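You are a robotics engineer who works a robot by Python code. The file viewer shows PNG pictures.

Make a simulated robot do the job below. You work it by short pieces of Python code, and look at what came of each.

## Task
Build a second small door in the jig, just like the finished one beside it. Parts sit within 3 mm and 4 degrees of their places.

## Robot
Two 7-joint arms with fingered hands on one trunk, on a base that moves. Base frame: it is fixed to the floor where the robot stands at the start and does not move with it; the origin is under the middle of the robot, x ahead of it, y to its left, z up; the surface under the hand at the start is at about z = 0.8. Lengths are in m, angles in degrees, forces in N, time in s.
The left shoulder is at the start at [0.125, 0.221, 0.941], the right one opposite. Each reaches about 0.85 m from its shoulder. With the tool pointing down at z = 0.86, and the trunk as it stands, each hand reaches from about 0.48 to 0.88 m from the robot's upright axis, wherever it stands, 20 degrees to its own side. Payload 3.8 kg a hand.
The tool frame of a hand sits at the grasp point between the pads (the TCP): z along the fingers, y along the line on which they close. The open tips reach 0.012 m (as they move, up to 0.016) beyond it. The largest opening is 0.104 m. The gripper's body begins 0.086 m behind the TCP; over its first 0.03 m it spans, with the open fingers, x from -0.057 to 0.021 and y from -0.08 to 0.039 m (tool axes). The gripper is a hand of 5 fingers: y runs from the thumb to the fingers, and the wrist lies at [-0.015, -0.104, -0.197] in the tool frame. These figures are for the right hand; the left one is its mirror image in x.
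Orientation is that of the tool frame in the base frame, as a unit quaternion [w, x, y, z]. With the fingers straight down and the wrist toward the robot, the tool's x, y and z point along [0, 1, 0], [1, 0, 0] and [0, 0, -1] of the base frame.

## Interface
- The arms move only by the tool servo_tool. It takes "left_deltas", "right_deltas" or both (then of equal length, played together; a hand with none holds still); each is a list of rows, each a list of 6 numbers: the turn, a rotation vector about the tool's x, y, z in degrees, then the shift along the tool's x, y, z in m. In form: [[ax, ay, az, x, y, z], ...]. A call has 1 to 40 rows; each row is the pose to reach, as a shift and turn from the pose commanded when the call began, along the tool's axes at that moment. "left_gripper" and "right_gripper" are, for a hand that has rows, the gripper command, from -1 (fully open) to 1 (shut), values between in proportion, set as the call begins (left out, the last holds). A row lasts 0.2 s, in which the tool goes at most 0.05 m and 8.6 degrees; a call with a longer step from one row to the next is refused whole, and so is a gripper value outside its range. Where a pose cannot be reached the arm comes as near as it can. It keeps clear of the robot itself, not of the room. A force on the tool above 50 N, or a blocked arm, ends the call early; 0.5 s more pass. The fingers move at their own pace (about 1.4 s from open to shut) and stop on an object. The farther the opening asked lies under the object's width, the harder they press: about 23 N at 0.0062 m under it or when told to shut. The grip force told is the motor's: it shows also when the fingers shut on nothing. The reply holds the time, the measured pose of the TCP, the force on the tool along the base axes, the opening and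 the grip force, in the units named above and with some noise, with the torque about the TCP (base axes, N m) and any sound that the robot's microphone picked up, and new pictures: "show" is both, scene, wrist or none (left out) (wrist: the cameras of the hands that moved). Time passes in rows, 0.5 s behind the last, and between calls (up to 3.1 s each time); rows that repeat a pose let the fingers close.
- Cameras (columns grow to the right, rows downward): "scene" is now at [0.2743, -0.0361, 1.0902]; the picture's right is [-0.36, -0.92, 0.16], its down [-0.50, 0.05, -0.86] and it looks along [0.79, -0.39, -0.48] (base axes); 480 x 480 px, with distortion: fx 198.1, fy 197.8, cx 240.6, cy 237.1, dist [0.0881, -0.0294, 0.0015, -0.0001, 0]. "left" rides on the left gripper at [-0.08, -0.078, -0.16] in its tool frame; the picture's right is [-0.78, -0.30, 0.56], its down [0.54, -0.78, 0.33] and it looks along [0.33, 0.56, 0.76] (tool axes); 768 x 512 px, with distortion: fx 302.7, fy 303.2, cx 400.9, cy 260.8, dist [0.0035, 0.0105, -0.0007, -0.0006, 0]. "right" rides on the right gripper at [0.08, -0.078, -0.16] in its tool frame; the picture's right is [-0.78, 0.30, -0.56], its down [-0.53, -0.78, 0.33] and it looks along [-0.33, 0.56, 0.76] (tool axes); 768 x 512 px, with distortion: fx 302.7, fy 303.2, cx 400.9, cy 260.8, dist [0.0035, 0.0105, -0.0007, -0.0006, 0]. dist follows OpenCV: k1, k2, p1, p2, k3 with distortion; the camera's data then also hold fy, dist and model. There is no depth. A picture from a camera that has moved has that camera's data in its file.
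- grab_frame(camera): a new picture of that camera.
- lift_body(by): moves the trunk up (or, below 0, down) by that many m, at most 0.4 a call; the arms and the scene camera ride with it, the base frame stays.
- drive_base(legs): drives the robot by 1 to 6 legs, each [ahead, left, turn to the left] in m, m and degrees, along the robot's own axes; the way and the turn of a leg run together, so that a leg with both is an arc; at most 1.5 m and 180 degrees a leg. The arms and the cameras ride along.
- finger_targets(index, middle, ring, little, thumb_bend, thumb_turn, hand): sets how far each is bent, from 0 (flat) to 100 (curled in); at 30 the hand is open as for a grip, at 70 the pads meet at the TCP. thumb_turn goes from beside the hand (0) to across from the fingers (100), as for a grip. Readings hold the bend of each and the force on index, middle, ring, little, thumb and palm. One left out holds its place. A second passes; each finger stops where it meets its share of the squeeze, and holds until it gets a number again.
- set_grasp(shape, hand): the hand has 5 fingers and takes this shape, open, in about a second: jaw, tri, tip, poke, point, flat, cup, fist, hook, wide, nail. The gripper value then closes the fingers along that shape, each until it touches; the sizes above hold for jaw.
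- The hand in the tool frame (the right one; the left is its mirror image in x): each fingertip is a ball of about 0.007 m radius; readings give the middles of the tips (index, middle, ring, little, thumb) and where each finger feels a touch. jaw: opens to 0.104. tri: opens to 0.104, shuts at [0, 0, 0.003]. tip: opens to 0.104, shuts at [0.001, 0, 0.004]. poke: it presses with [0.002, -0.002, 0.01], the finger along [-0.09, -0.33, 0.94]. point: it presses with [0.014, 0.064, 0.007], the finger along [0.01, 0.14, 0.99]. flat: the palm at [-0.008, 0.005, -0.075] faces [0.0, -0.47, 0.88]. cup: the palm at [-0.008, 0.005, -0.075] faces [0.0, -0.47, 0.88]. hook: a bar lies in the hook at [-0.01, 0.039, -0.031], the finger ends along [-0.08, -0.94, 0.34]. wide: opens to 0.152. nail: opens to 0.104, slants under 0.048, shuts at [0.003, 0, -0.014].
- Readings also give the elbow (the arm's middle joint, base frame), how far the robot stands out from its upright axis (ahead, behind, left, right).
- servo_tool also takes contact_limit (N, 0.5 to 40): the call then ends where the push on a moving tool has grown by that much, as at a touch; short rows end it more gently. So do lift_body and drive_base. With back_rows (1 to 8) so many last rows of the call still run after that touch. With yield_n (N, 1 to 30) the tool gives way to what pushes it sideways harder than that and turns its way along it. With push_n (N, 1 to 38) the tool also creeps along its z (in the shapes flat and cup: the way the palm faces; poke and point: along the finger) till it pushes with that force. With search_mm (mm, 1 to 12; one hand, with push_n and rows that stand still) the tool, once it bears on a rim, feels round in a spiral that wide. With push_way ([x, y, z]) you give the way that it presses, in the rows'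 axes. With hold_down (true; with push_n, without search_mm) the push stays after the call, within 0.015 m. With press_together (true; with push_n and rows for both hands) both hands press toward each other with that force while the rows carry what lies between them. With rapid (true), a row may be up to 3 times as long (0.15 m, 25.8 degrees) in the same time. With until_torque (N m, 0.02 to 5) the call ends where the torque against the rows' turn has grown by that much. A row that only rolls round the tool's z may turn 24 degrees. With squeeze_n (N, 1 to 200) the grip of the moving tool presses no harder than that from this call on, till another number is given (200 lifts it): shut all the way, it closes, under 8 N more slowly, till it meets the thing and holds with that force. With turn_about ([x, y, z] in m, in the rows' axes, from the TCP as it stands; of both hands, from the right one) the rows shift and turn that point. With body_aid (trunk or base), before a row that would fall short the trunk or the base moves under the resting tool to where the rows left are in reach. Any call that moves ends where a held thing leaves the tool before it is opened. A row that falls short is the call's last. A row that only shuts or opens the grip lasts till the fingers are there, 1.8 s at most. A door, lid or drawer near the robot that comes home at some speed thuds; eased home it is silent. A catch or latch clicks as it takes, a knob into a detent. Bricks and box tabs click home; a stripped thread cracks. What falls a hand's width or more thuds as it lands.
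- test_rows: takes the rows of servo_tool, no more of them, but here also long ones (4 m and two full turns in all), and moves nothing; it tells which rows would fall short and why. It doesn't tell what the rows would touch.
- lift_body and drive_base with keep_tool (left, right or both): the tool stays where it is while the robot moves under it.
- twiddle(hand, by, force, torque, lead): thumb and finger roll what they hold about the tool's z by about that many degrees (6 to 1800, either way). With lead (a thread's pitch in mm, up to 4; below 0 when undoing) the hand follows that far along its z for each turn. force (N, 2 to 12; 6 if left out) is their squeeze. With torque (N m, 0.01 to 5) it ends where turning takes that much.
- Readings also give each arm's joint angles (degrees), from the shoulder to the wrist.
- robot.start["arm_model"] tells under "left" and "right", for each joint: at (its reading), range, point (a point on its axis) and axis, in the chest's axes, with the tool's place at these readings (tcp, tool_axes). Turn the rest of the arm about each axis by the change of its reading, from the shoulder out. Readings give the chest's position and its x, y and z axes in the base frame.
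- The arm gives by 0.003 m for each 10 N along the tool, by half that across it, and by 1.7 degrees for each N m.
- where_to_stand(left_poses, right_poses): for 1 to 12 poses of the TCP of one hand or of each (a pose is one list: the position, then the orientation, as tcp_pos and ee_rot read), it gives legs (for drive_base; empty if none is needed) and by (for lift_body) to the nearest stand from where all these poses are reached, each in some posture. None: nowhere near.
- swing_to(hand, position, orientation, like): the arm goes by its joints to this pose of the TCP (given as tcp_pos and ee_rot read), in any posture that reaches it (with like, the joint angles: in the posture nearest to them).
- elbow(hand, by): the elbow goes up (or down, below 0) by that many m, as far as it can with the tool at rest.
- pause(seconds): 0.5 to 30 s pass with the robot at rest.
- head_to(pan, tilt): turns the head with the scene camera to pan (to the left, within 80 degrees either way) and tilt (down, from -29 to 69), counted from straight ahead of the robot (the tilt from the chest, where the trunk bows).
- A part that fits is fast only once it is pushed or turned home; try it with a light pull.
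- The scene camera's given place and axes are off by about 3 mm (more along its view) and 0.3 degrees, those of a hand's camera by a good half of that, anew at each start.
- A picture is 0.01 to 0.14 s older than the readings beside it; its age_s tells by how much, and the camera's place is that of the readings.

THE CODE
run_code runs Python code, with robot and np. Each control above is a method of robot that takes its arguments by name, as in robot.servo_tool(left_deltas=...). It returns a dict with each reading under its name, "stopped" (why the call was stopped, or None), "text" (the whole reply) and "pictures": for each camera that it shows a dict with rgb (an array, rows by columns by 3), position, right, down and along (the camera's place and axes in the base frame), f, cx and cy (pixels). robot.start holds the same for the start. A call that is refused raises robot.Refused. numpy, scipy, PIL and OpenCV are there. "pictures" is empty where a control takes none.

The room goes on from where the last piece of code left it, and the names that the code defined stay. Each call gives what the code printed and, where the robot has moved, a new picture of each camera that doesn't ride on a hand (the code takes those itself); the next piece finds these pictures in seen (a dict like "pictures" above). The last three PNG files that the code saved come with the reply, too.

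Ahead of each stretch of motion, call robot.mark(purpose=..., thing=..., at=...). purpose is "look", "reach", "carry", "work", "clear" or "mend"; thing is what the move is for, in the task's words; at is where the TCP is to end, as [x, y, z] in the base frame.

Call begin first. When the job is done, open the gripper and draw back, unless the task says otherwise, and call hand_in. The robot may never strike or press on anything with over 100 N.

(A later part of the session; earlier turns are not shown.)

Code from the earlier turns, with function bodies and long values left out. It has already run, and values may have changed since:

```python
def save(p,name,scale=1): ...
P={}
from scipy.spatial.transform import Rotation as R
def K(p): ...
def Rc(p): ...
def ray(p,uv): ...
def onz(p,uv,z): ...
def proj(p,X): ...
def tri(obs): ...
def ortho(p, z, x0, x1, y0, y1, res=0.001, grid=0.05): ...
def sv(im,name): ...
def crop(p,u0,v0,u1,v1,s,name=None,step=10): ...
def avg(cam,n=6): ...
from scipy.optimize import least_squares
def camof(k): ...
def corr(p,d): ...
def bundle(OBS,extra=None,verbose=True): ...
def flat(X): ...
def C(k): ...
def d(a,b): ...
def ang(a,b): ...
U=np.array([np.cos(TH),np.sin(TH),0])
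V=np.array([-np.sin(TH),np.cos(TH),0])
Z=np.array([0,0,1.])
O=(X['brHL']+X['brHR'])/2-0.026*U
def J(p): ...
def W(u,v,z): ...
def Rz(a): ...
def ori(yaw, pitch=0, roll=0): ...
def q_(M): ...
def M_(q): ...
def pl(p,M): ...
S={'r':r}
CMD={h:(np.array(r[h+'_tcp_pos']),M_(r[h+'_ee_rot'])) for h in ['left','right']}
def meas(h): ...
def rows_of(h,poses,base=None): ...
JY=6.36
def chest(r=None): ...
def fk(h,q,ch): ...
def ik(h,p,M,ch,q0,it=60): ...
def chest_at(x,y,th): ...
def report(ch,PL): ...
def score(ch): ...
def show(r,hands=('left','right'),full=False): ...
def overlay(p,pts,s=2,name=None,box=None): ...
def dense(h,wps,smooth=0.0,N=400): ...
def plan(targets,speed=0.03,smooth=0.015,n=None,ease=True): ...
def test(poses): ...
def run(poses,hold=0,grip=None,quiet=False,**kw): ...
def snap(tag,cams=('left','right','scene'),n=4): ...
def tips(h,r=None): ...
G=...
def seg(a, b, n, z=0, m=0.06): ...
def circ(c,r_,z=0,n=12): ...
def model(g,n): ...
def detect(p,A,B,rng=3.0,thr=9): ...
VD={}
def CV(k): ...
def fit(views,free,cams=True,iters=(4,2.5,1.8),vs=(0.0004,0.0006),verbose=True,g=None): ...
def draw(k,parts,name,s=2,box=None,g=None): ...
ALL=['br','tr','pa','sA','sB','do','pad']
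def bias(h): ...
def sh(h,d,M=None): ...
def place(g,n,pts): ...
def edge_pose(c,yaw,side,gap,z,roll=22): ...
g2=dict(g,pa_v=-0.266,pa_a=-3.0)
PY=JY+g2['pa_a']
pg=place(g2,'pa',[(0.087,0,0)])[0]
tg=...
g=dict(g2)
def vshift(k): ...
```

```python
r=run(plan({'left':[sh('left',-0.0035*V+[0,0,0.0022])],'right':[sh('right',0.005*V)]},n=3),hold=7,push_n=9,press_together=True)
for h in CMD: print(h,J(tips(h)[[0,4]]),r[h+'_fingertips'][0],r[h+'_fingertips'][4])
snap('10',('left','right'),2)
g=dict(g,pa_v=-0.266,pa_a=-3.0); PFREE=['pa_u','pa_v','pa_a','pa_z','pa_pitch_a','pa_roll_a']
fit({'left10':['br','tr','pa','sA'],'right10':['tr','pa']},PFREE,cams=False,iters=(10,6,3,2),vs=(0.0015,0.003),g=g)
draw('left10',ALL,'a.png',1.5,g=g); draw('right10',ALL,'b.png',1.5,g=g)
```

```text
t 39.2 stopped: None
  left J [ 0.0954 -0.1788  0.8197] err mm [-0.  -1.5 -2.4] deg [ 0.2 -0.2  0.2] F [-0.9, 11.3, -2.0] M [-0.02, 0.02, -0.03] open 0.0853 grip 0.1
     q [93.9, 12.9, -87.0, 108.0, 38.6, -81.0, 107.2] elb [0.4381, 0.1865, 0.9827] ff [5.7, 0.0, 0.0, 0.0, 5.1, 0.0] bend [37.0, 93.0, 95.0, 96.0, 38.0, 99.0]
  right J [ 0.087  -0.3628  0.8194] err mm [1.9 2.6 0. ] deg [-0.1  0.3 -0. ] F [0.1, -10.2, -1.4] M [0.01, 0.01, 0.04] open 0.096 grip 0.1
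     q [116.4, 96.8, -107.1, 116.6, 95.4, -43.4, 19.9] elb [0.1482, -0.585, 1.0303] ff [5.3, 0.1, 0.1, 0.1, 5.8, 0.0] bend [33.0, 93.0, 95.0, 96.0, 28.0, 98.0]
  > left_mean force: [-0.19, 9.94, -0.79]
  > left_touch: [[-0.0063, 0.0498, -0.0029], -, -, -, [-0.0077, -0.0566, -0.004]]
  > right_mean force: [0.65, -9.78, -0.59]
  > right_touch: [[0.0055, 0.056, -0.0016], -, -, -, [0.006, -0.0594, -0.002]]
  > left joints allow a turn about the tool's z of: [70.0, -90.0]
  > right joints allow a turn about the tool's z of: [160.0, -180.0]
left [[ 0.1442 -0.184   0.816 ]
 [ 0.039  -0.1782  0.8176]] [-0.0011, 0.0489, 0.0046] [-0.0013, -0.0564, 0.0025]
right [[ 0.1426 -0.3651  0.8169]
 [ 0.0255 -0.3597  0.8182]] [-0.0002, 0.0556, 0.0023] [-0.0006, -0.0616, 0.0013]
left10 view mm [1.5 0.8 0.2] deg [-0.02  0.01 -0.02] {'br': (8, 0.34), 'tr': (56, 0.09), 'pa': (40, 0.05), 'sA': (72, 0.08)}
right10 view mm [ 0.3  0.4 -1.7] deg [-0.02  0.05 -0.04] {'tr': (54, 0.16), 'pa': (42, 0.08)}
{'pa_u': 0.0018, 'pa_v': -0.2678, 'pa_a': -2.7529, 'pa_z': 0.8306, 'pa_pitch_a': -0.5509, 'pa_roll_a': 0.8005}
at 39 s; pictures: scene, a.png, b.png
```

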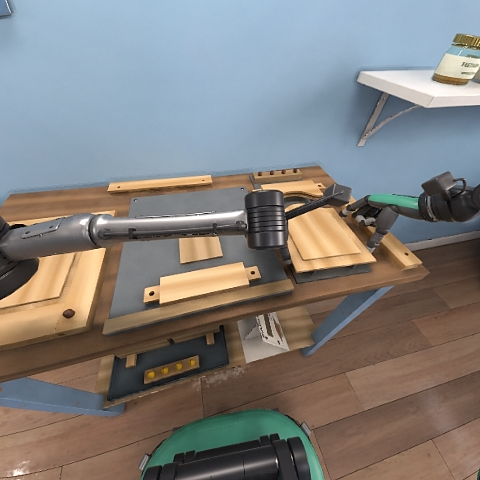

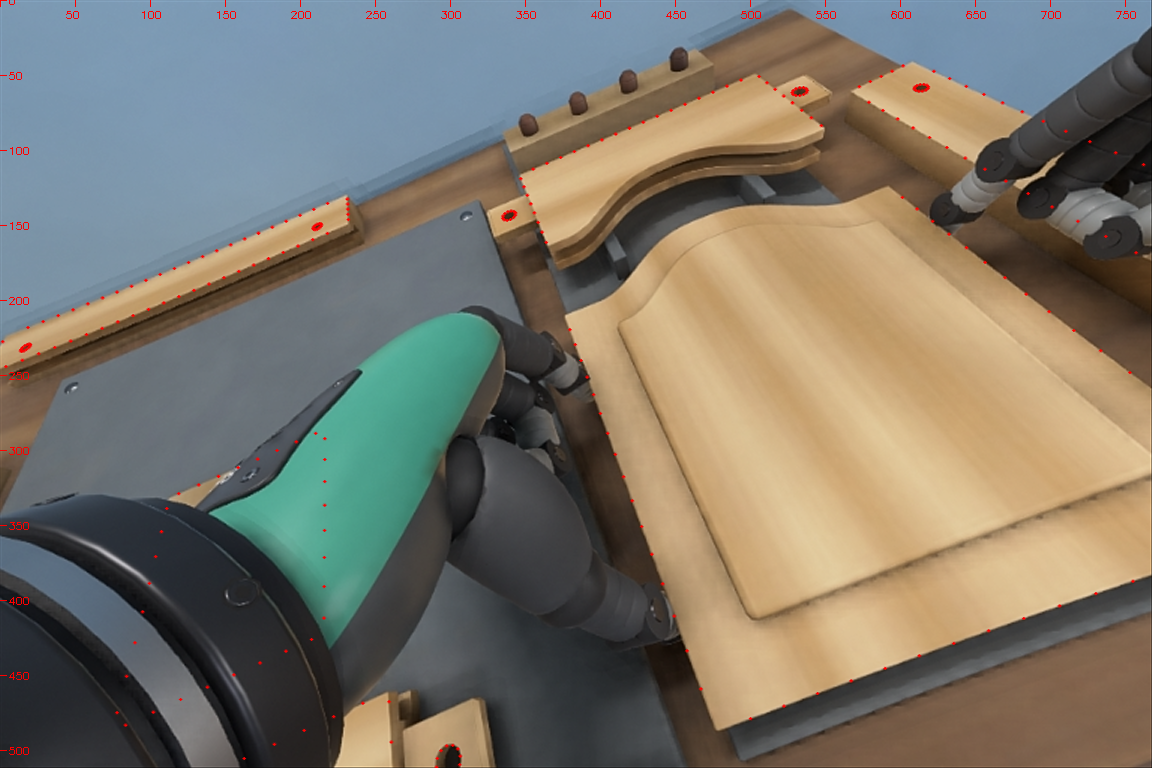

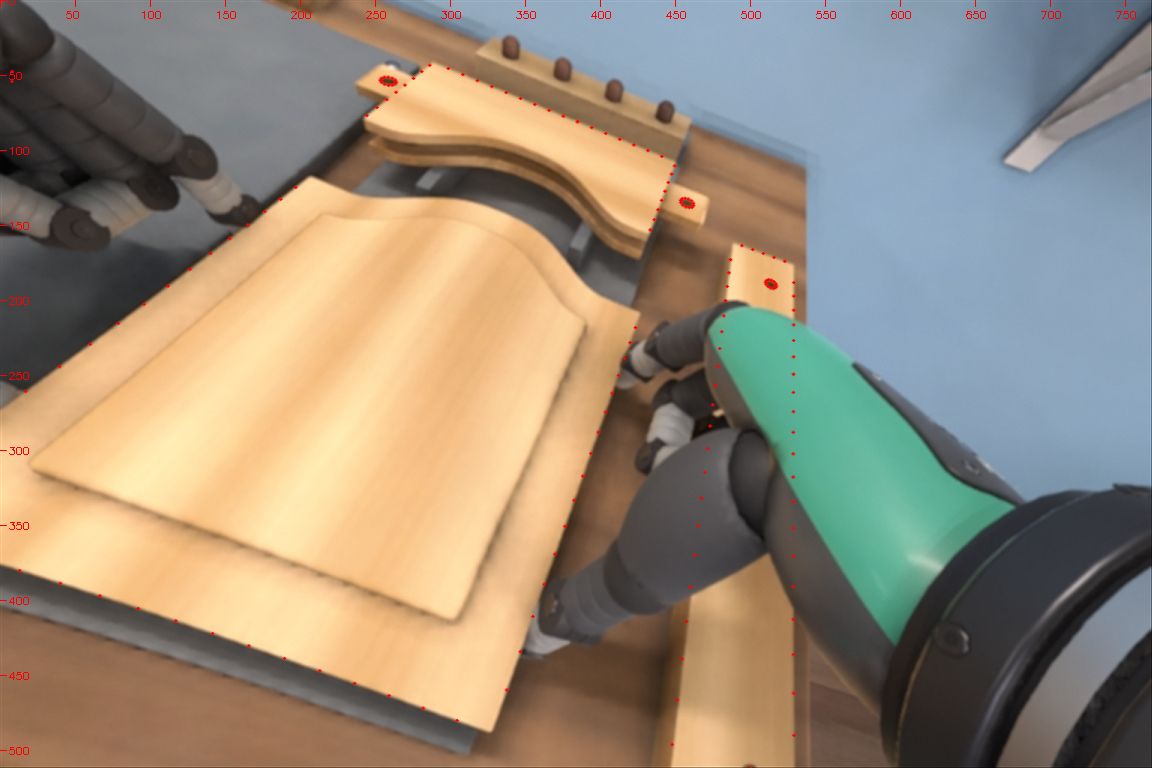

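```python
robot.mark(purpose='carry',thing='panel',at=W(0.135,-0.093,0.82).tolist())
r=run(plan({h:[sh(h,[0,0,0.032])] for h in CMD},n=7),push_n=6.5,press_together=True)
for h in CMD: print(h,J(tips(h)[[0,4]]),r[h+'_fingertips'][0],r[h+'_fingertips'][4])
snap('11',('left','right'),2)
g=dict(g,pa_z=g['pa_z']+0.032)
fit({'left11':['br','tr','pa','sA'],'right11':['tr','pa']},PFREE,cams=False,iters=(10,6,3,2),vs=(0.0015,0.003),g=g)
draw('left11',ALL,'a.png',1.5,g=g); draw('right11',ALL,'b.png',1.5,g=g)
```

```text
t 41.3 stopped: None
  left J [ 0.0953 -0.1786  0.8524] err mm [-0.2  0.2  0.7] deg [ 0.  -0.  -0.2] F [-1.3, 5.5, -0.6] M [-0.06, -0.04, 0.06] open 0.085 grip 0.2
     q [95.9, 12.8, -83.5, 108.8, 41.9, -83.6, 105.5] elb [0.4363, 0.1852, 0.9926] ff [3.4, 0.0, 0.1, 0.0, 1.8, 0.1] bend [38.0, 93.0, 95.0, 96.0, 38.0, 98.0]
  right J [ 0.086  -0.3644  0.8512] err mm [-1.  -1.6 -0.2] deg [ 0.2 -0.1 -0.4] F [1.9, -4.6, -1.4] M [0.03, 0.02, -0.16] open 0.0888 grip 0.1
     q [117.9, 97.3, -103.1, 117.0, 96.9, -48.4, 20.9] elb [0.1439, -0.583, 1.032] ff [4.4, 0.0, 0.1, 0.0, 0.7, 0.1] bend [37.0, 93.0, 95.0, 96.0, 36.0, 97.0]
  > left_touch: [[-0.0068, 0.0472, -0.0023], -, -, -, [-0.0085, -0.0556, -0.0079]]
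  > right_touch: [[0.0061, 0.0485, 0.0004], -, -, -, [0.0087, -0.0564, -0.0046]]
  > left joints allow a turn about the tool's z of: [70.0, -90.0]
  > right joints allow a turn about the tool's z of: [160.0, -170.0]
left [[ 0.1421 -0.1838  0.8478]
 [ 0.0405 -0.1779  0.8515]] [-0.0007, 0.047, 0.0055] [-0.0018, -0.0547, 0.0014]
right [[ 0.1343 -0.3643  0.8462]
 [ 0.0283 -0.3603  0.8499]] [0.0009, 0.0482, 0.0056] [0.0001, -0.0579, 0.0016]
left11 view mm [ 0.6 -1.2 -0.2] deg [ 0.06 -0.02 -0.12] {'br': (16, 0.29), 'tr': (55, 0.06), 'pa': (28, 0.1), 'sA': (78, 0.07)}
right11 view mm [ 0.2  0.6 -0.5] deg [-0.05  0.11  0.06] {'tr': (54, 0.18), 'pa': (28, 0.09)}
{'pa_u': 0.0017, 'pa_v': -0.2668, 'pa_a': -3.3146, 'pa_z': 0.867, 'pa_pitch_a': -2.8522, 'pa_roll_a': 1.1371}
at 41 s; pictures: scene, a.png, b.png
```

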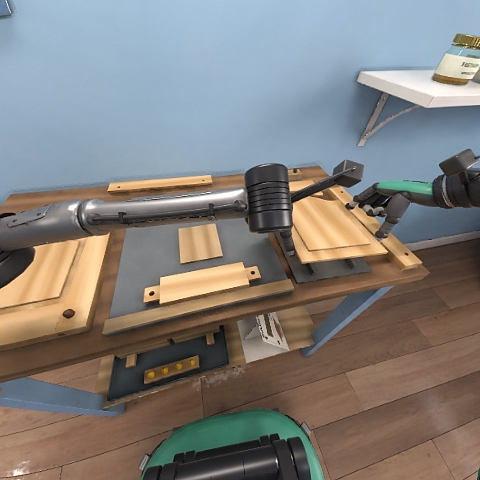

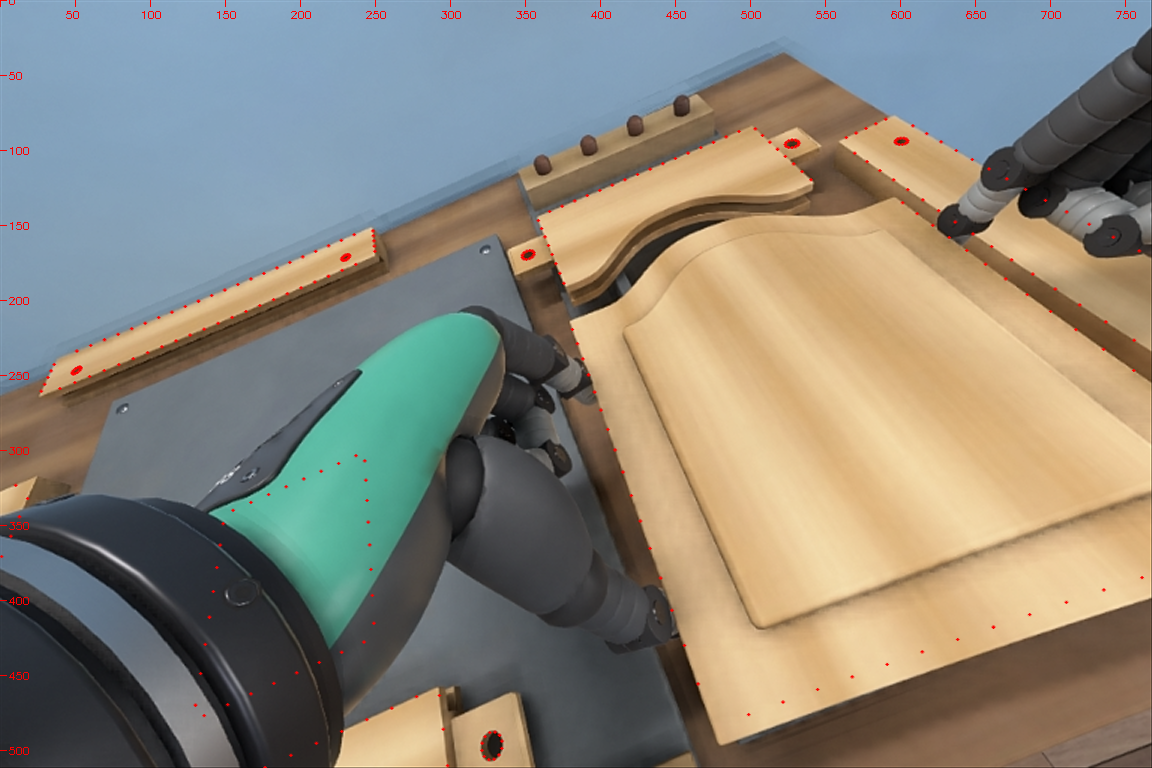

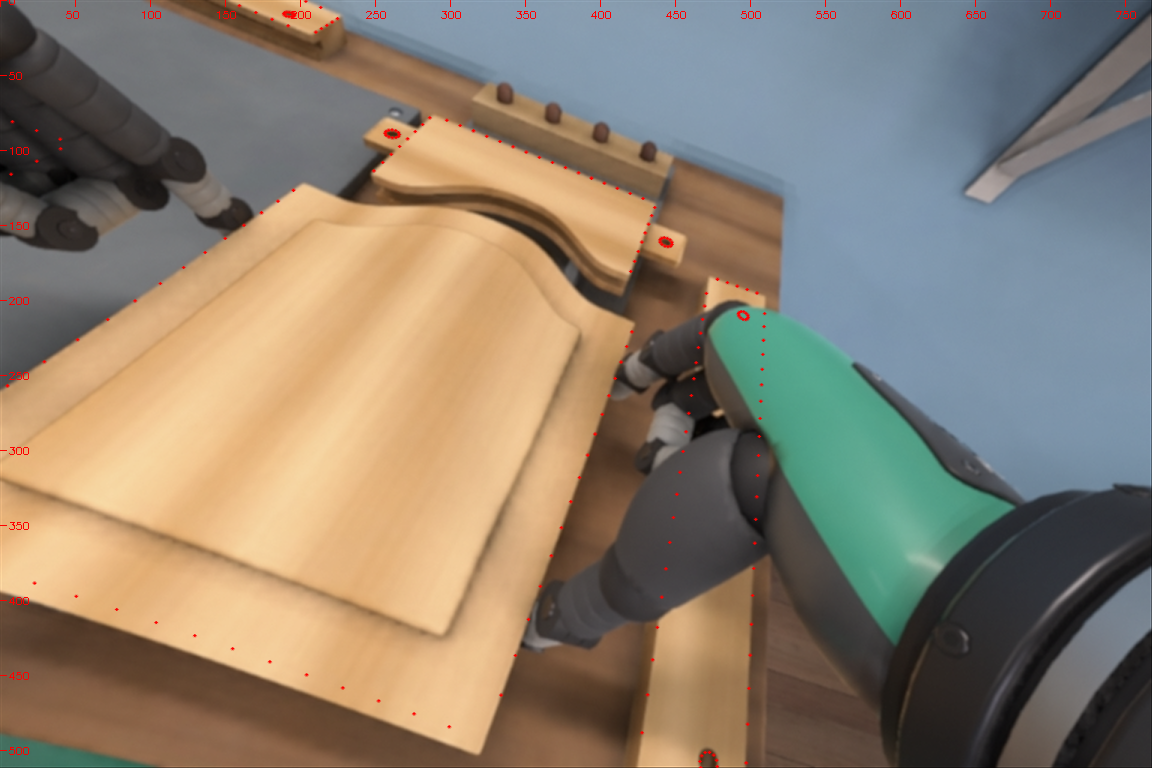

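```python
g['pa_u']-=0.004
fit({'left11':['br','tr','pa','sA'],'right11':['tr','pa']},PFREE,cams=False,iters=(6,3,2),vs=(0.0015,0.003),g=g)
def rigid(h,c,d,dyaw=0,dM=None):
    Mr=Rz(dyaw) if dM is None else dM
    return (c+np.array(d)+Mr@(CMD[h][0]-c),Mr@CMD[h][1])
c0=place(g,'pa',[(0,0,0)])[0]; c1=W(0.061,-0.0005,c0[2]); dy=G['br_a']-g['pa_a']; d_=c1-c0
tg={h:[rigid(h,c0,0.45*d_+[0,0,0.005],0.45*dy),rigid(h,c0,0.85*d_+[0,0,0.003],0.85*dy),rigid(h,c0,d_+[0,0,-0.012],dy)] for h in CMD}
ps=plan(tg,n=26); test(ps)
```

```text
left11 view mm [ 0.6 -1.3 -0.2] deg [ 0.05 -0.02 -0.12] {'br': (16, 0.35), 'tr': (55, 0.06), 'pa': (38, 0.11), 'sA': (78, 0.07)}
right11 view mm [-0.3  0.8 -1.5] deg [-0.09  0.21  0.06] {'tr': (54, 0.22), 'pa': (39, 0.06)}
{'pa_u': -0.0026, 'pa_v': -0.2665, 'pa_a': -3.3855, 'pa_z': 0.8675, 'pa_pitch_a': -2.9259, 'pa_roll_a': 1.2854}
test: every row is in reach
left fingertips at the last pose, as now bent (base frame): [[0.626, 0.057, 0.835], [0.572, 0.078, 0.88], [0.566, 0.096, 0.881], [0.563, 0.109, 0.883], [0.524, 0.044, 0.839]]
right fingertips at the last pose, as now bent (base frame): [[0.649, -0.119, 0.836], [0.598, -0.154, 0.88], [0.597, -0.172, 0.881], [0.597, -0.185, 0.883], [0.543, -0.133, 0.839]]
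at 43 s; pictures: scene
```

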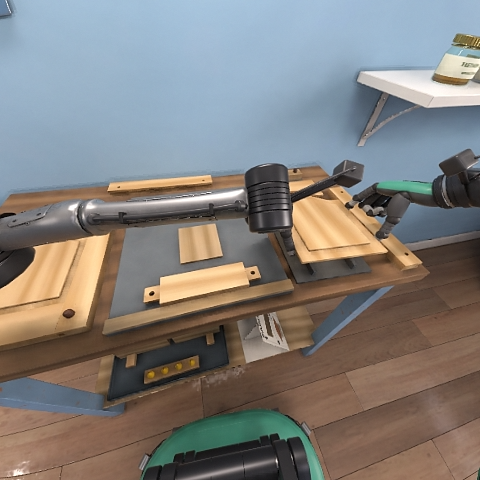

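```python
r=run(ps,push_n=6.5,press_together=True)
for h in CMD: print(h,J(tips(h)[[0,4]]),r[h+'_fingertips'][0],r[h+'_fingertips'][4])
snap('12',('left','right','scene'),2)
g.update(pa_u=0.061,pa_v=0,pa_a=0,pa_z=g['pa_z']-0.012)
fit({'left12':['br','tr','pa','sA'],'right12':['br','pa','sA','do'],'s12':['br','pa','do']},PFREE,cams=False,iters=(12,7,3,2),vs=(0.0015,0.003),g=g)
draw('left12',ALL,'a.png',1.5,g=g); draw('right12',ALL,'b.png',1.5,g=g)
```

```text
t 51.2 stopped: None
  left J [0.1523 0.061  0.8389] err mm [ -1.4 -31.9  -1.5] deg [-0.4 -0.1 -0.2] F [-0.8, 0.3, 0.6] M [0.01, -0.01, 0.02] open 0.1041 grip 0.1
     q [86.2, 60.2, -74.0, 129.6, 48.8, -67.3, 86.8] elb [0.3168, 0.3917, 0.9885] ff [0.0, 0.0, 0.0, 0.1, 0.0, 0.0] bend [30.0, 93.0, 95.0, 96.0, 30.0, 97.0]
  right J [ 0.1527 -0.0594  0.839 ] err mm [-2.4 33.7 -0.2] deg [0.2 0.1 0.6] F [-0.5, 0.2, 0.1] M [-0.02, -0.03, 0.01] open 0.0969 grip 0.0
     q [107.4, 49.7, -95.7, 119.8, 58.9, -53.4, 81.8] elb [0.3601, -0.4937, 1.0406] ff [0.1, 0.0, 0.0, 0.0, 0.1, 0.0] bend [30.0, 93.0, 95.0, 96.0, 35.0, 97.0]
  > left joints allow a turn about the tool's z of: [230.0, -100.0]
  > right joints allow a turn about the tool's z of: [120.0, -30.0]
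left [[0.2107 0.0604 0.8372]
 [0.0925 0.0603 0.8368]] [0.0002, 0.0584, 0.0021] [0.0001, -0.0598, 0.0019]
right [[ 0.2102 -0.0569  0.8378]
 [ 0.094  -0.0592  0.8376]] [0.0015, 0.0575, 0.0017] [0.0001, -0.0587, 0.0018]
left12 view mm [ 0.8 -0.5 -0.3] deg [ 0.06 -0.01 -0.06] {'br': (12, 0.06), 'tr': (12, 0.05), 'sA': (78, 0.07)}
right12 view mm [-0.8 -0.3 -0.5] deg [-0.09  0.17 -0.12] {'br': (13, 0.04), 'sA': (78, 0.15), 'do': (1, 0.17)}
s12 view mm [-0.1  0.1 -0.1] deg [0.   0.03 0.02] {'br': (60, 0.13), 'pa': (8, 0.04), 'do': (20, 0.07)}
{'pa_u': 0.0601, 'pa_v': 0.0, 'pa_a': 0.5658, 'pa_z': 0.8548, 'pa_pitch_a': -2.9179, 'pa_roll_a': 0.8488}
at 51 s; pictures: scene, a.png, b.png
```

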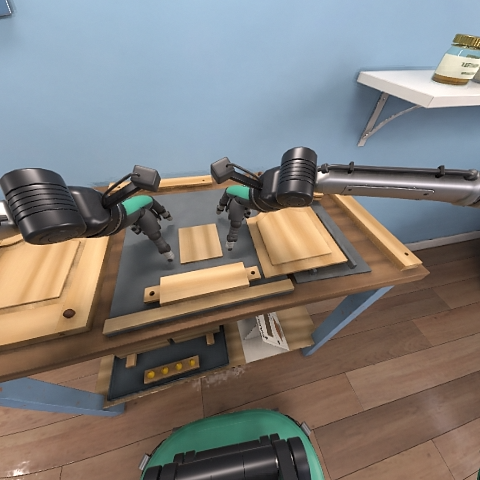

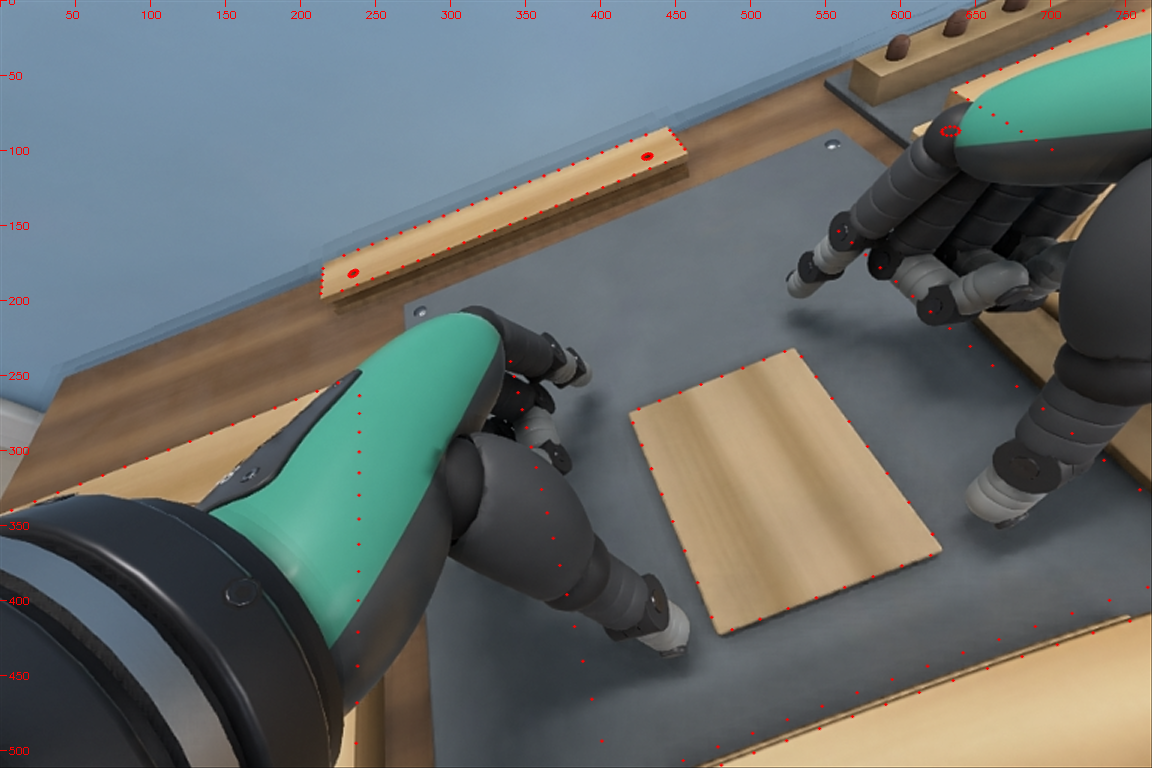

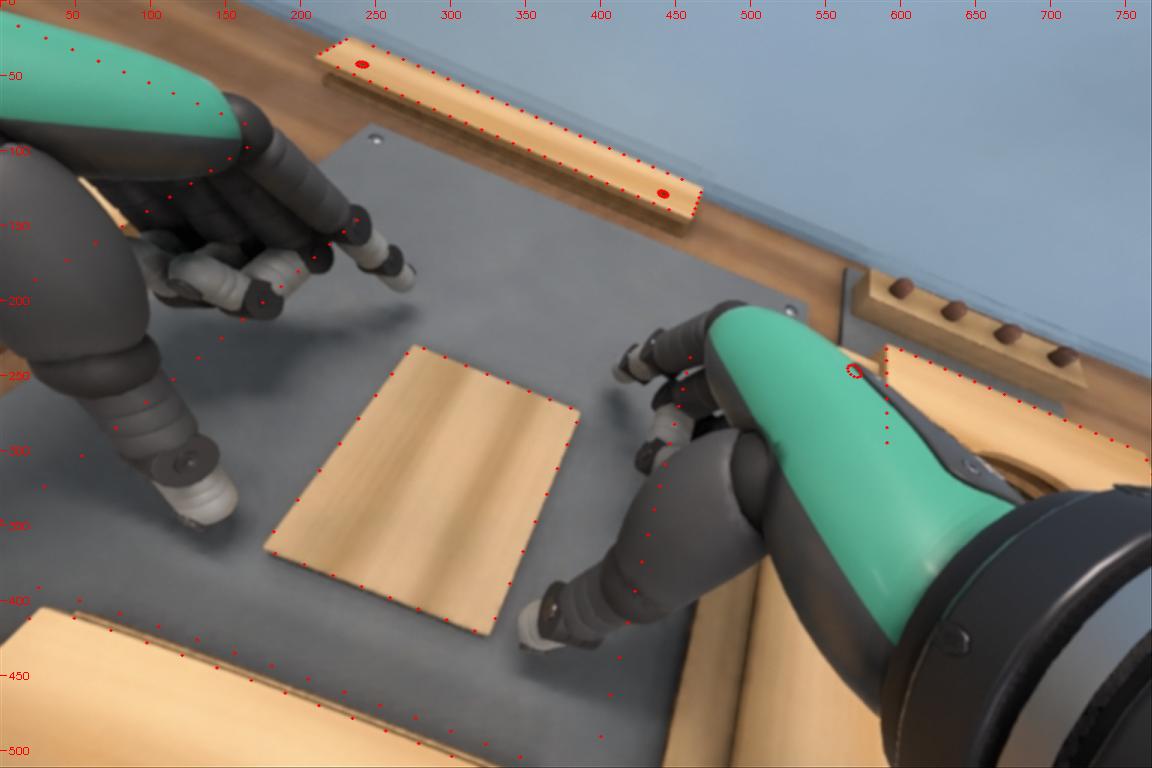

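```python
print(S['r']['text'])
snap('12',('scene',),6)
crop(P['s12'],230,190,400,300,7,'a.png')
```

```text
t: 51.2
left_tcp_pos: [0.5814, 0.0226, 0.8389]
left_ee_rot: [0.145, 0.654, 0.731, -0.126]
left_wrist_force: [-0.8, 0.3, 0.6]
left_moment: [0.01, -0.01, 0.02]
left_opening: 0.1041
left_finger_force: 0.1
left_shape: tip
left_bend: [30.0, 93.0, 95.0, 96.0, 30.0, 97.0]
left_finger forces: [0.0, 0.0, 0.0, 0.1, 0.0, 0.0]
left_fingertips: [[0.0002, 0.0584, 0.0021], [0.0099, -0.0025, -0.0476], [0.0248, -0.007, -0.0551], [0.0373, -0.0073, -0.0627], [0.0001, -0.0598, 0.0019]]
left_joint angles: [86.2, 60.2, -74.0, 129.6, 48.8, -67.3, 86.8]
left_elbow: [0.3168, 0.3917, 0.9885]
right_tcp_pos: [0.5952, -0.097, 0.839]
right_ee_rot: [-0.146, 0.651, 0.734, 0.127]
right_wrist_force: [-0.5, 0.2, 0.1]
right_moment: [-0.02, -0.03, 0.01]
right_opening: 0.0969
right_finger_force: 0.0
right_shape: tip
right_bend: [30.0, 93.0, 95.0, 96.0, 35.0, 97.0]
right_finger forces: [0.1, 0.0, 0.0, 0.0, 0.1, 0.0]
right_fingertips: [[0.0015, 0.0575, 0.0017], [-0.01, -0.0035, -0.0478], [-0.0249, -0.0077, -0.055], [-0.0364, -0.0075, -0.0616], [0.0001, -0.0587, 0.0018]]
right_joint angles: [107.4, 49.7, -95.7, 119.8, 58.9, -53.4, 81.8]
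right_elbow: [0.3601, -0.4937, 1.0406]
left joints allow a turn about the tool's z of: [230.0, -100.0]
right joints allow a turn about the tool's z of: [120.0, -30.0]
trunk travel left (down, up): [-0.131, 0.326]
robot x, y, heading: [0.064, -0.068, -0.1]
stands out: [0.597, 0.373, 0.527, 0.488]
chest position: [0.1127, -0.0702, 1.0507]
chest axes: [[0.9621, -0.0003, -0.2727], [0.0003, 1.0, 0.0], [0.2727, -0.0001, 0.9621]]
head pan, tilt: [-8.1, 32.1]
at 54 s; pictures: a.png
```

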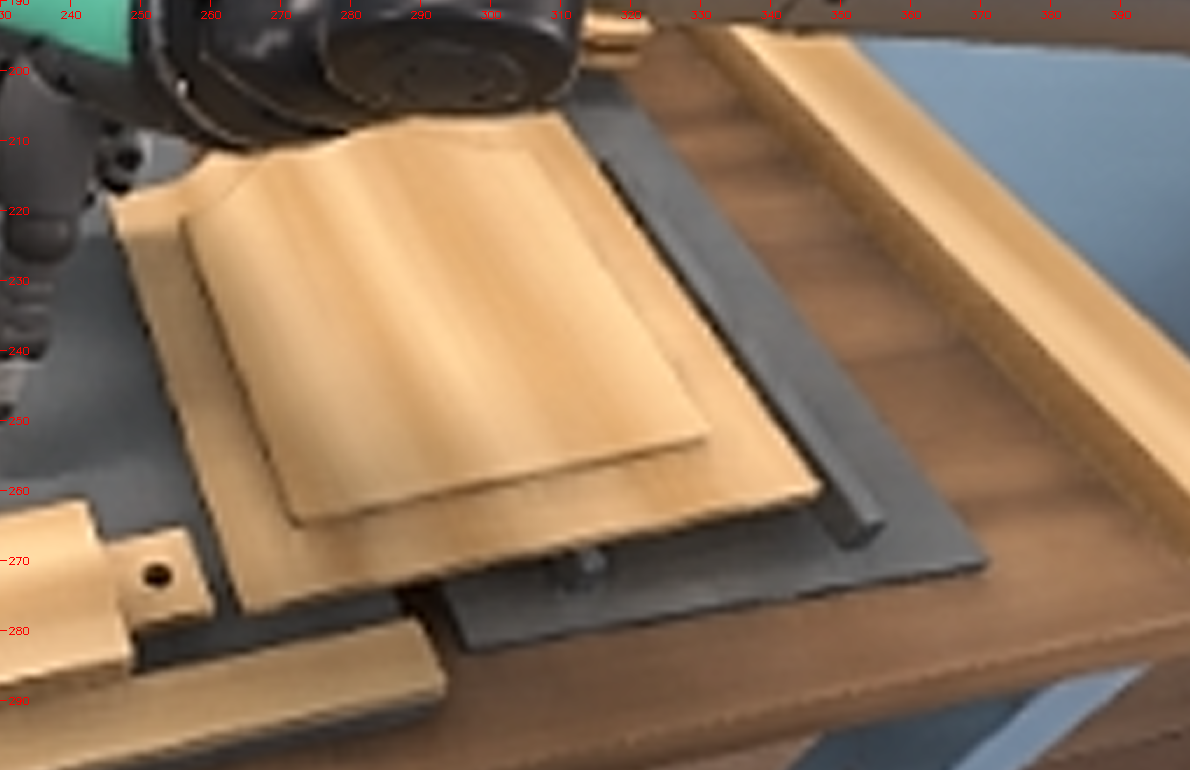

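```python
G['Lp']=0.1762
def pnp(k,n,loc,uv,g,free):
    def f(x):
        gg=dict(g); gg.update(zip(free,x)); return (proj(CV(k),place(gg,n,loc))-np.array(uv)).ravel()
    s=least_squares(f,[g[q] for q in free],x_scale=[1 if q.endswith('_a') else 0.005 for q in free]); g.update(zip(free,s.x)); print(np.round(s.fun,1),{q:round(g[q],4) for q in free})
w=G['Wp']/2; g=dict(G,pa_u=0.015,pa_v=-0.21,pa_a=-2,pa_z=0.828,pa_pitch_a=0,pa_roll_a=-5)
pnp('s12','pa',[(0,w,0),(0,-w,0),(G['Lp'],w,0),(G['Lp'],-w,0)],[(264.8,277.6),(347.3,259.8),(245.4,218.4),(309.5,205.8)],g,PFREE)
fit({'left12':['br','pad','sA','pa'],'right12':['br','pad','sA','pa'],'s12':['br','pa','do','pad','sB']},PFREE,cams=False,iters=(5,3,2),vs=(0.001,0.002),g=g)
print(J(place(g,'pa',[(0,w,0),(0,-w,0),(G['Lp'],w,0),(G['Lp'],-w,0),(0.097,0,0)])))
print('ribs',J(onz(CV('s12'),[(314.5,270),(354.5,265),(317,213)],0.822)))
print('tray',J(onz(CV('s12'),[(296.5,282.5),(371,270.5)],0.804)))
draw('s12',ALL,'a.png',5,(150,150,400,320),g=g)
# the right hand seen by the left camera
crop(P['left12'],500,0,768,370,3.5,'b.png'); crop(P['right12'],0,0,300,370,3.5,'c.png')
```

```text
[ 0.1 -0.1 -0.1  0.  -0.2  0.1  0.2 -0. ] {'pa_u': np.float64(0.0114), 'pa_v': np.float64(-0.2061), 'pa_a': np.float64(-1.9793), 'pa_z': np.float64(0.8256), 'pa_pitch_a': np.float64(0.695), 'pa_roll_a': np.float64(-5.7703)}
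left12 view mm [ 1.2 -0.8 -0.4] deg [ 0.02 -0.05 -0.06] {'br': (12, 0.07), 'pad': (32, 0.12), 'sA': (78, 0.09)}
right12 view mm [-1.  -0.2 -0.4] deg [-0.07  0.19 -0.11] {'br': (12, 0.11), 'pad': (32, 0.15), 'sA': (78, 0.14), 'pa': (1, 0.06)}
s12 view mm [-0.1  0.  -0.1] deg [-0.01  0.02  0.  ] {'br': (60, 0.13), 'pa': (45, 0.09), 'do': (20, 0.07), 'pad': (32, 0.1), 'sB': (57, 0.05)}
{'pa_u': 0.0108, 'pa_v': -0.2055, 'pa_a': -2.5317, 'pa_z': 0.8261, 'pa_pitch_a': -0.2416, 'pa_roll_a': -6.0591}
[[ 0.0146 -0.1184  0.8168]
 [ 0.007  -0.2927  0.8353]
 [ 0.1906 -0.1261  0.8161]
 [ 0.183  -0.3005  0.8346]
 [ 0.1077 -0.2098  0.8257]]
ribs [[ 0.0064 -0.2228  0.822 ]
 [ 0.0002 -0.3106  0.822 ]
 [ 0.168  -0.3168  0.822 ]]
tray [[-0.0038 -0.1827  0.804 ]
 [-0.0106 -0.3518  0.804 ]]
at 54 s; pictures: a.png, b.png, c.png
```

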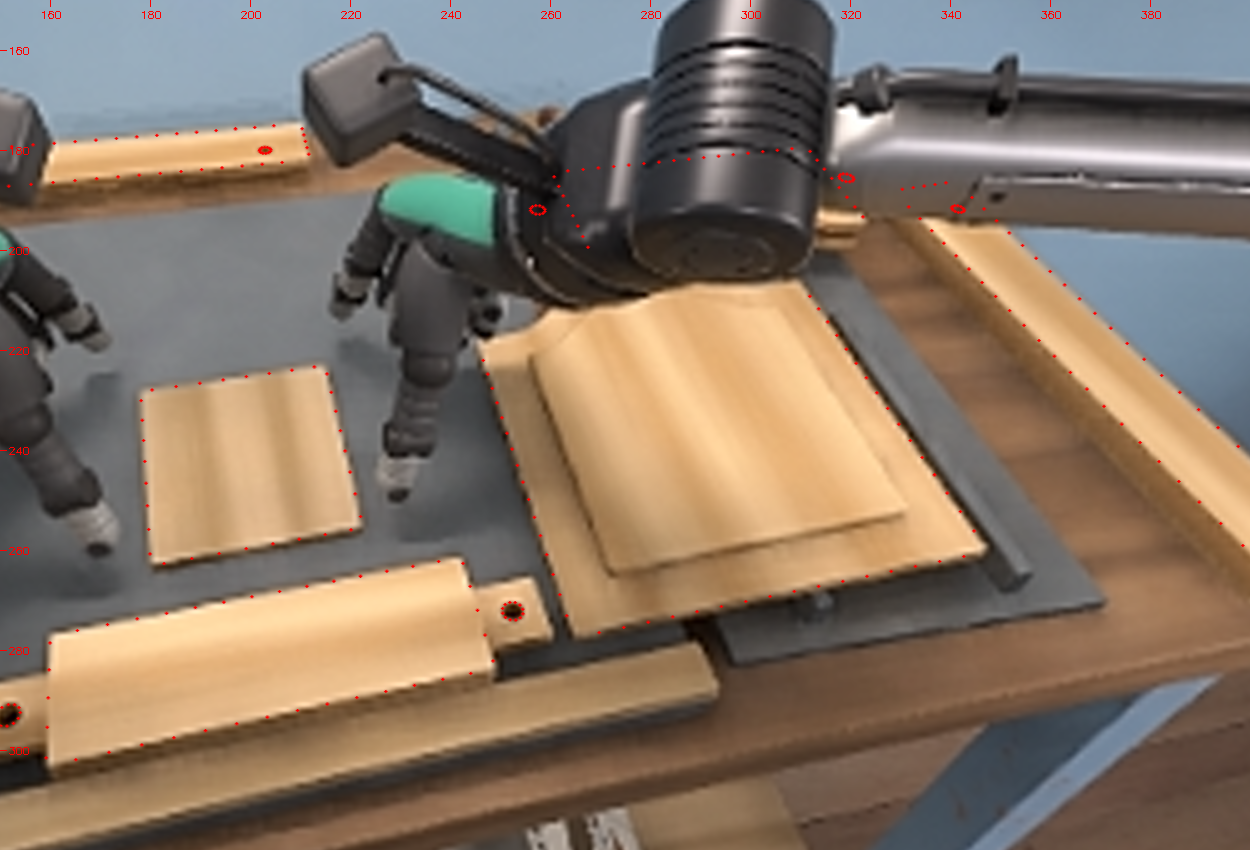

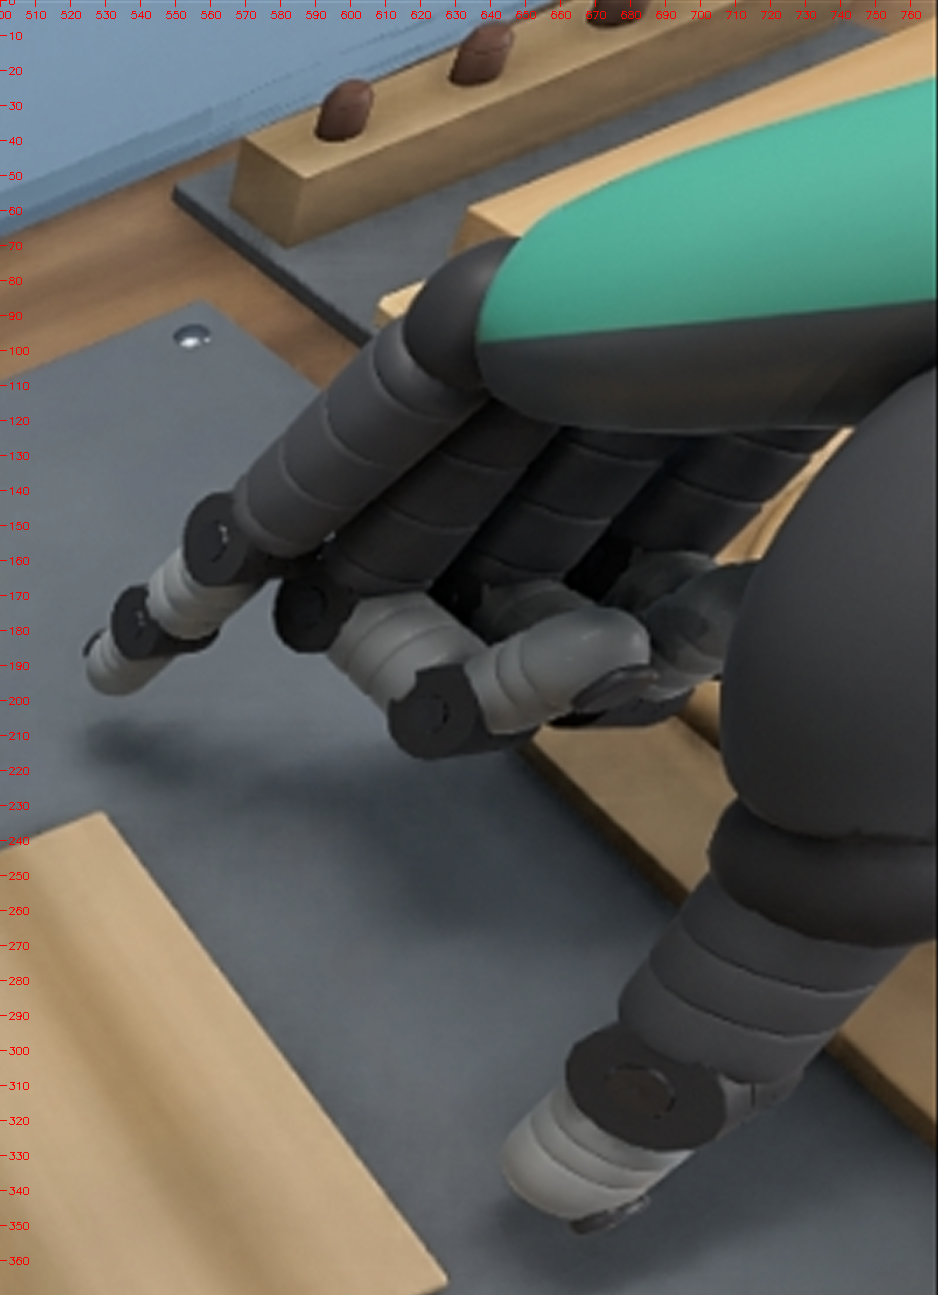

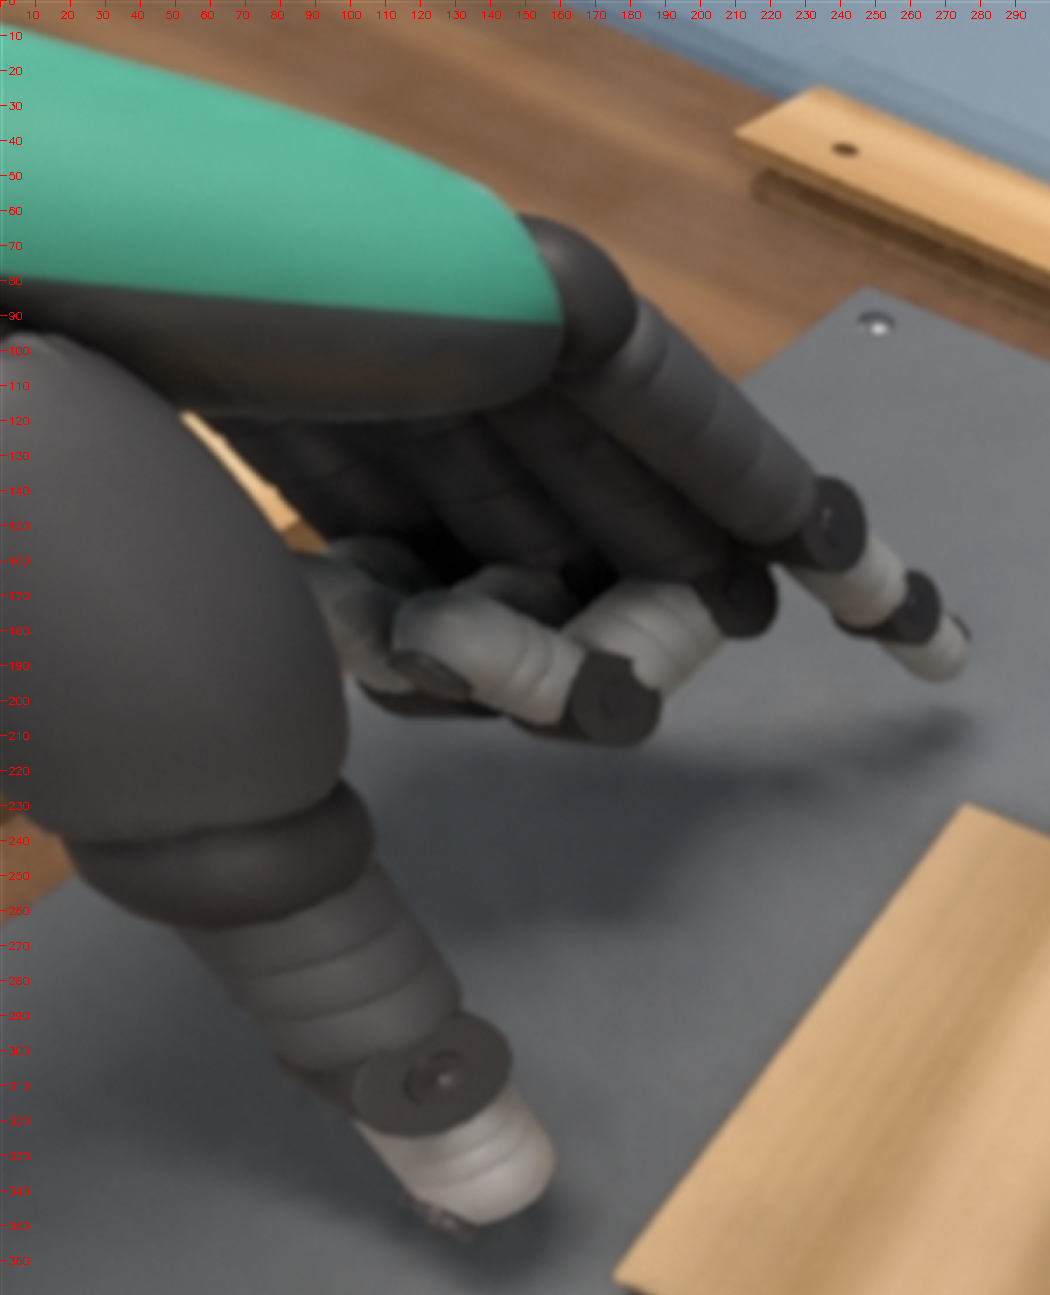

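```python
gp=dict(g)
crop(P['right12'],330,195,530,450,5,'a.png')
pr,Mr=meas('right')
def intool(x): return Mr.T@(x-pr)
# joint discs of the right hand seen by the left camera, cut with the finger's side plane
def onplane(k,uv,xt):
    p=CV(k); d=ray(p,uv)[0]; o=p['position']; n=Mr[:,0]; t=((pr+xt*n-o)@n)/(d@n); return intool(o+t*d)
for nm,uv,xt in [('index PIP',(563,154),0.012),('index DIP',(539,177),0.008),('index tip',(532.5,189),0.001),('mid PIP',(589,175),-0.003),('mid DIP',(625,203),-0.003),('mid DIP low',(625,216.5),-0.008),('ring DIP low',(675,207.5),-0.027),('thumb IP',(683,312),0.008),('thumb tip',(663,330),0.0),('thumb nail',(667,351),0.0),('MCP',(632,90),0.015)]:
    print(nm,onplane('left12',uv,xt))
```

```text
index PIP [ 0.012   0.0441 -0.0377]
index DIP [ 0.008   0.054  -0.0137]
index tip [0.001  0.0593 0.0014]
mid PIP [-0.003   0.0312 -0.0309]
mid DIP [-0.003   0.0031 -0.0331]
mid DIP low [-0.008   0.0001 -0.0251]
ring DIP low [-0.027  -0.0073 -0.0357]
thumb IP [ 0.008  -0.0563 -0.021 ]
thumb tip [-0.     -0.0579 -0.0017]
thumb nail [-0.     -0.0667  0.0045]
MCP [ 0.015   0.0282 -0.0802]
at 54 s; pictures: a.png
```

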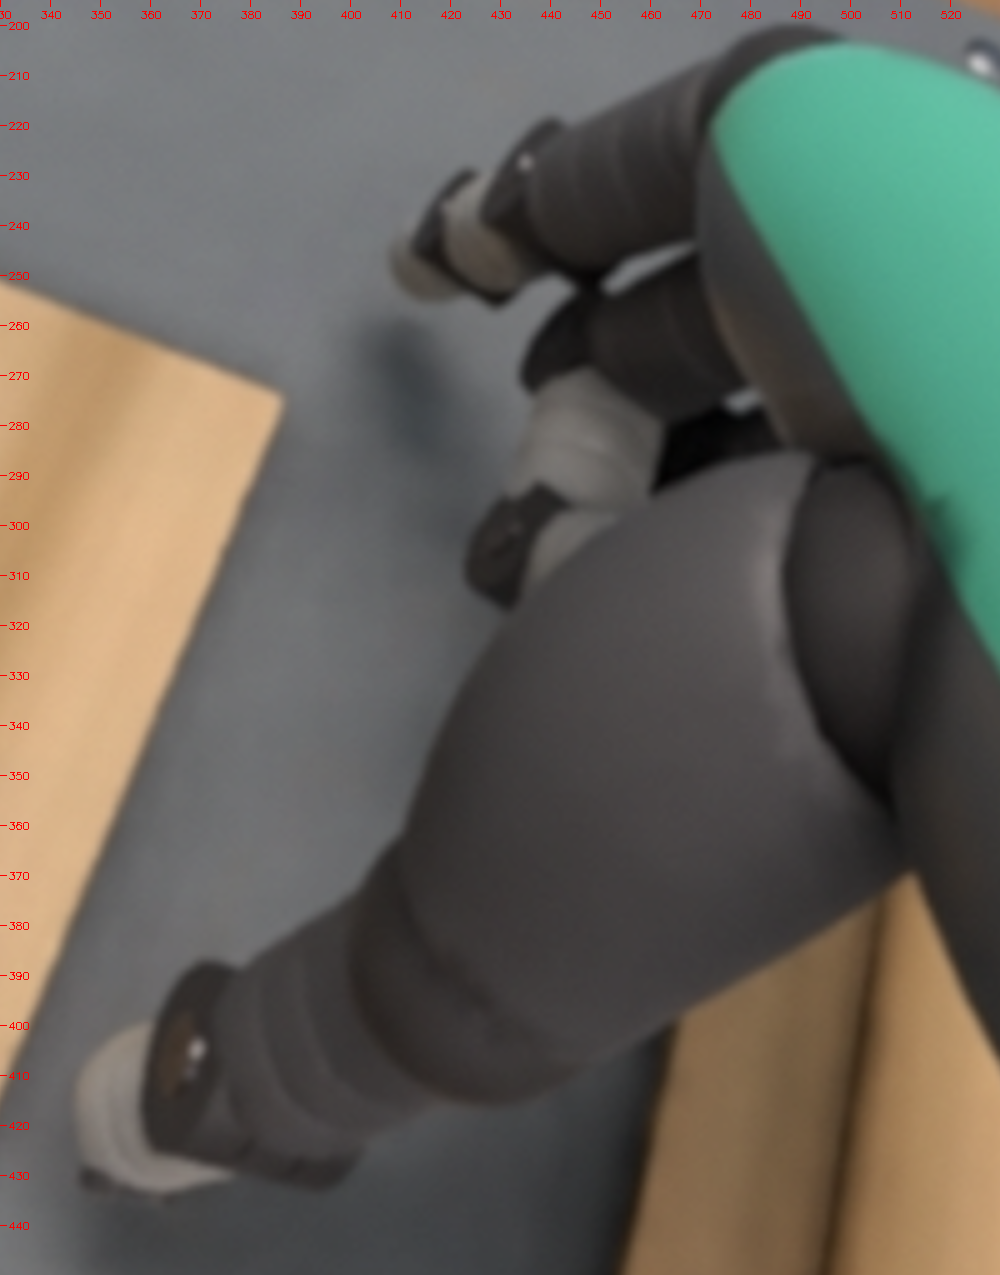

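```python
def tip_pose(u,v,z,yawJ,side,roll=30):
    # the middle between the two ball centres at jig (u,v,z)
    M=ori(JY+yawJ,0,-roll*side); return W(u,v,z)-M@np.array([0,-0.001,0.002]),M
robot.mark(purpose='mend',thing='panel',at=tip_pose(0.113,-0.113,0.82,-2.4,1)[0].tolist())
tg={'right':[tip_pose(0.135,-0.10,0.872,0,-1,24),tip_pose(0.105,-0.33,0.875,-2.4,-1),tip_pose(0.104,-0.372,0.842,-2.4,-1)],
    'left':[tip_pose(0.135,0.02,0.845,-1,1,24),tip_pose(0.116,-0.095,0.84,-2.4,1),tip_pose(0.114,-0.109,0.8205,-2.4,1)]}
ps=plan(tg,speed=0.028); test(ps)
r=run(ps,hold=1)
for h in CMD: print(h,J(tips(h)[[0,4]]))
snap('13',('left','right'),2)
g=dict(gp); fit({'left13':['br','tr','pa','sA'],'right13':['tr','pa']},PFREE,cams=False,iters=(6,3,2),vs=(0.0015,0.003),g=g)
def vsh(*ks): print('view shifts J',[np.round(np.array([U,V,Z])@vshift(k)*1000,1) for k in ks])
vsh('left13','right13')
draw('left13',ALL,'a.png',1.5,g=g); draw('right13',ALL,'b.png',1.5,g=g)
```

```text
test: every row is in reach
left fingertips at the last pose, as now bent (base frame): [[0.622, -0.146, 0.821], [0.559, -0.118, 0.859], [0.553, -0.101, 0.858], [0.551, -0.087, 0.858], [0.504, -0.155, 0.821]]
right fingertips at the last pose, as now bent (base frame): [[0.64, -0.409, 0.844], [0.58, -0.446, 0.882], [0.579, -0.464, 0.881], [0.578, -0.477, 0.882], [0.523, -0.418, 0.845]]
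t 57.1 stopped: None
  right J [ 0.1053 -0.3746  0.8446] err mm [ 0.4 -1.6  0.9] deg [-0.4  0.2 -0.1] F [0.2, -0.6, 0.4] M [-0.01, 0.04, 0.02] open 0.0969 grip 0.0
     q [100.8, 94.0, -89.9, 108.2, 112.4, -44.2, 9.6] elb [0.1645, -0.5844, 1.0378] ff [0.1, 0.0, 0.0, 0.0, 0.0, 0.0] bend [30.0, 93.0, 95.0, 96.0, 35.0, 97.0]
  left J [ 0.116  -0.1071  0.8221] err mm [ 1.   1.  -0.1] deg [0.4 0.2 0.3] F [-0.2, 0.3, -0.5] M [0.02, -0.01, -0.01] open 0.1041 grip 0.1
     q [84.1, 31.0, -79.0, 120.2, 34.6, -73.7, 103.3] elb [0.4003, 0.2764, 0.9466] ff [0.0, 0.0, 0.0, 0.0, 0.0, 0.1] bend [30.0, 93.0, 95.0, 96.0, 30.0, 97.0]
  > left joints allow a turn about the tool's z of: [60.0, -90.0]
  > right joints allow a turn about the tool's z of: [180.0, -130.0]
left [[ 0.1743 -0.11    0.82  ]
 [ 0.0562 -0.1058  0.8206]]
right [[ 0.1633 -0.3765  0.843 ]
 [ 0.0467 -0.3711  0.8433]]
left13 view mm [-0.7  0.2  0.8] deg [ 0.04  0.   -0.02] {'br': (13, 0.32), 'tr': (55, 0.08), 'pa': (38, 0.1), 'sA': (73, 0.11)}
right13 view mm [ 1.8 -0.  -0.9] deg [-0.03  0.07 -0.04] {'tr': (54, 0.16), 'pa': (36, 0.04)}
{'pa_u': 0.011, 'pa_v': -0.2052, 'pa_a': -2.3636, 'pa_z': 0.8269, 'pa_pitch_a': 0.1381, 'pa_roll_a': -5.6875}
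view shifts J [array([ 0.5,  0.6, -0.7]), array([-0. , -1.8,  1. ])]
at 57 s; pictures: scene, a.png, b.png
```

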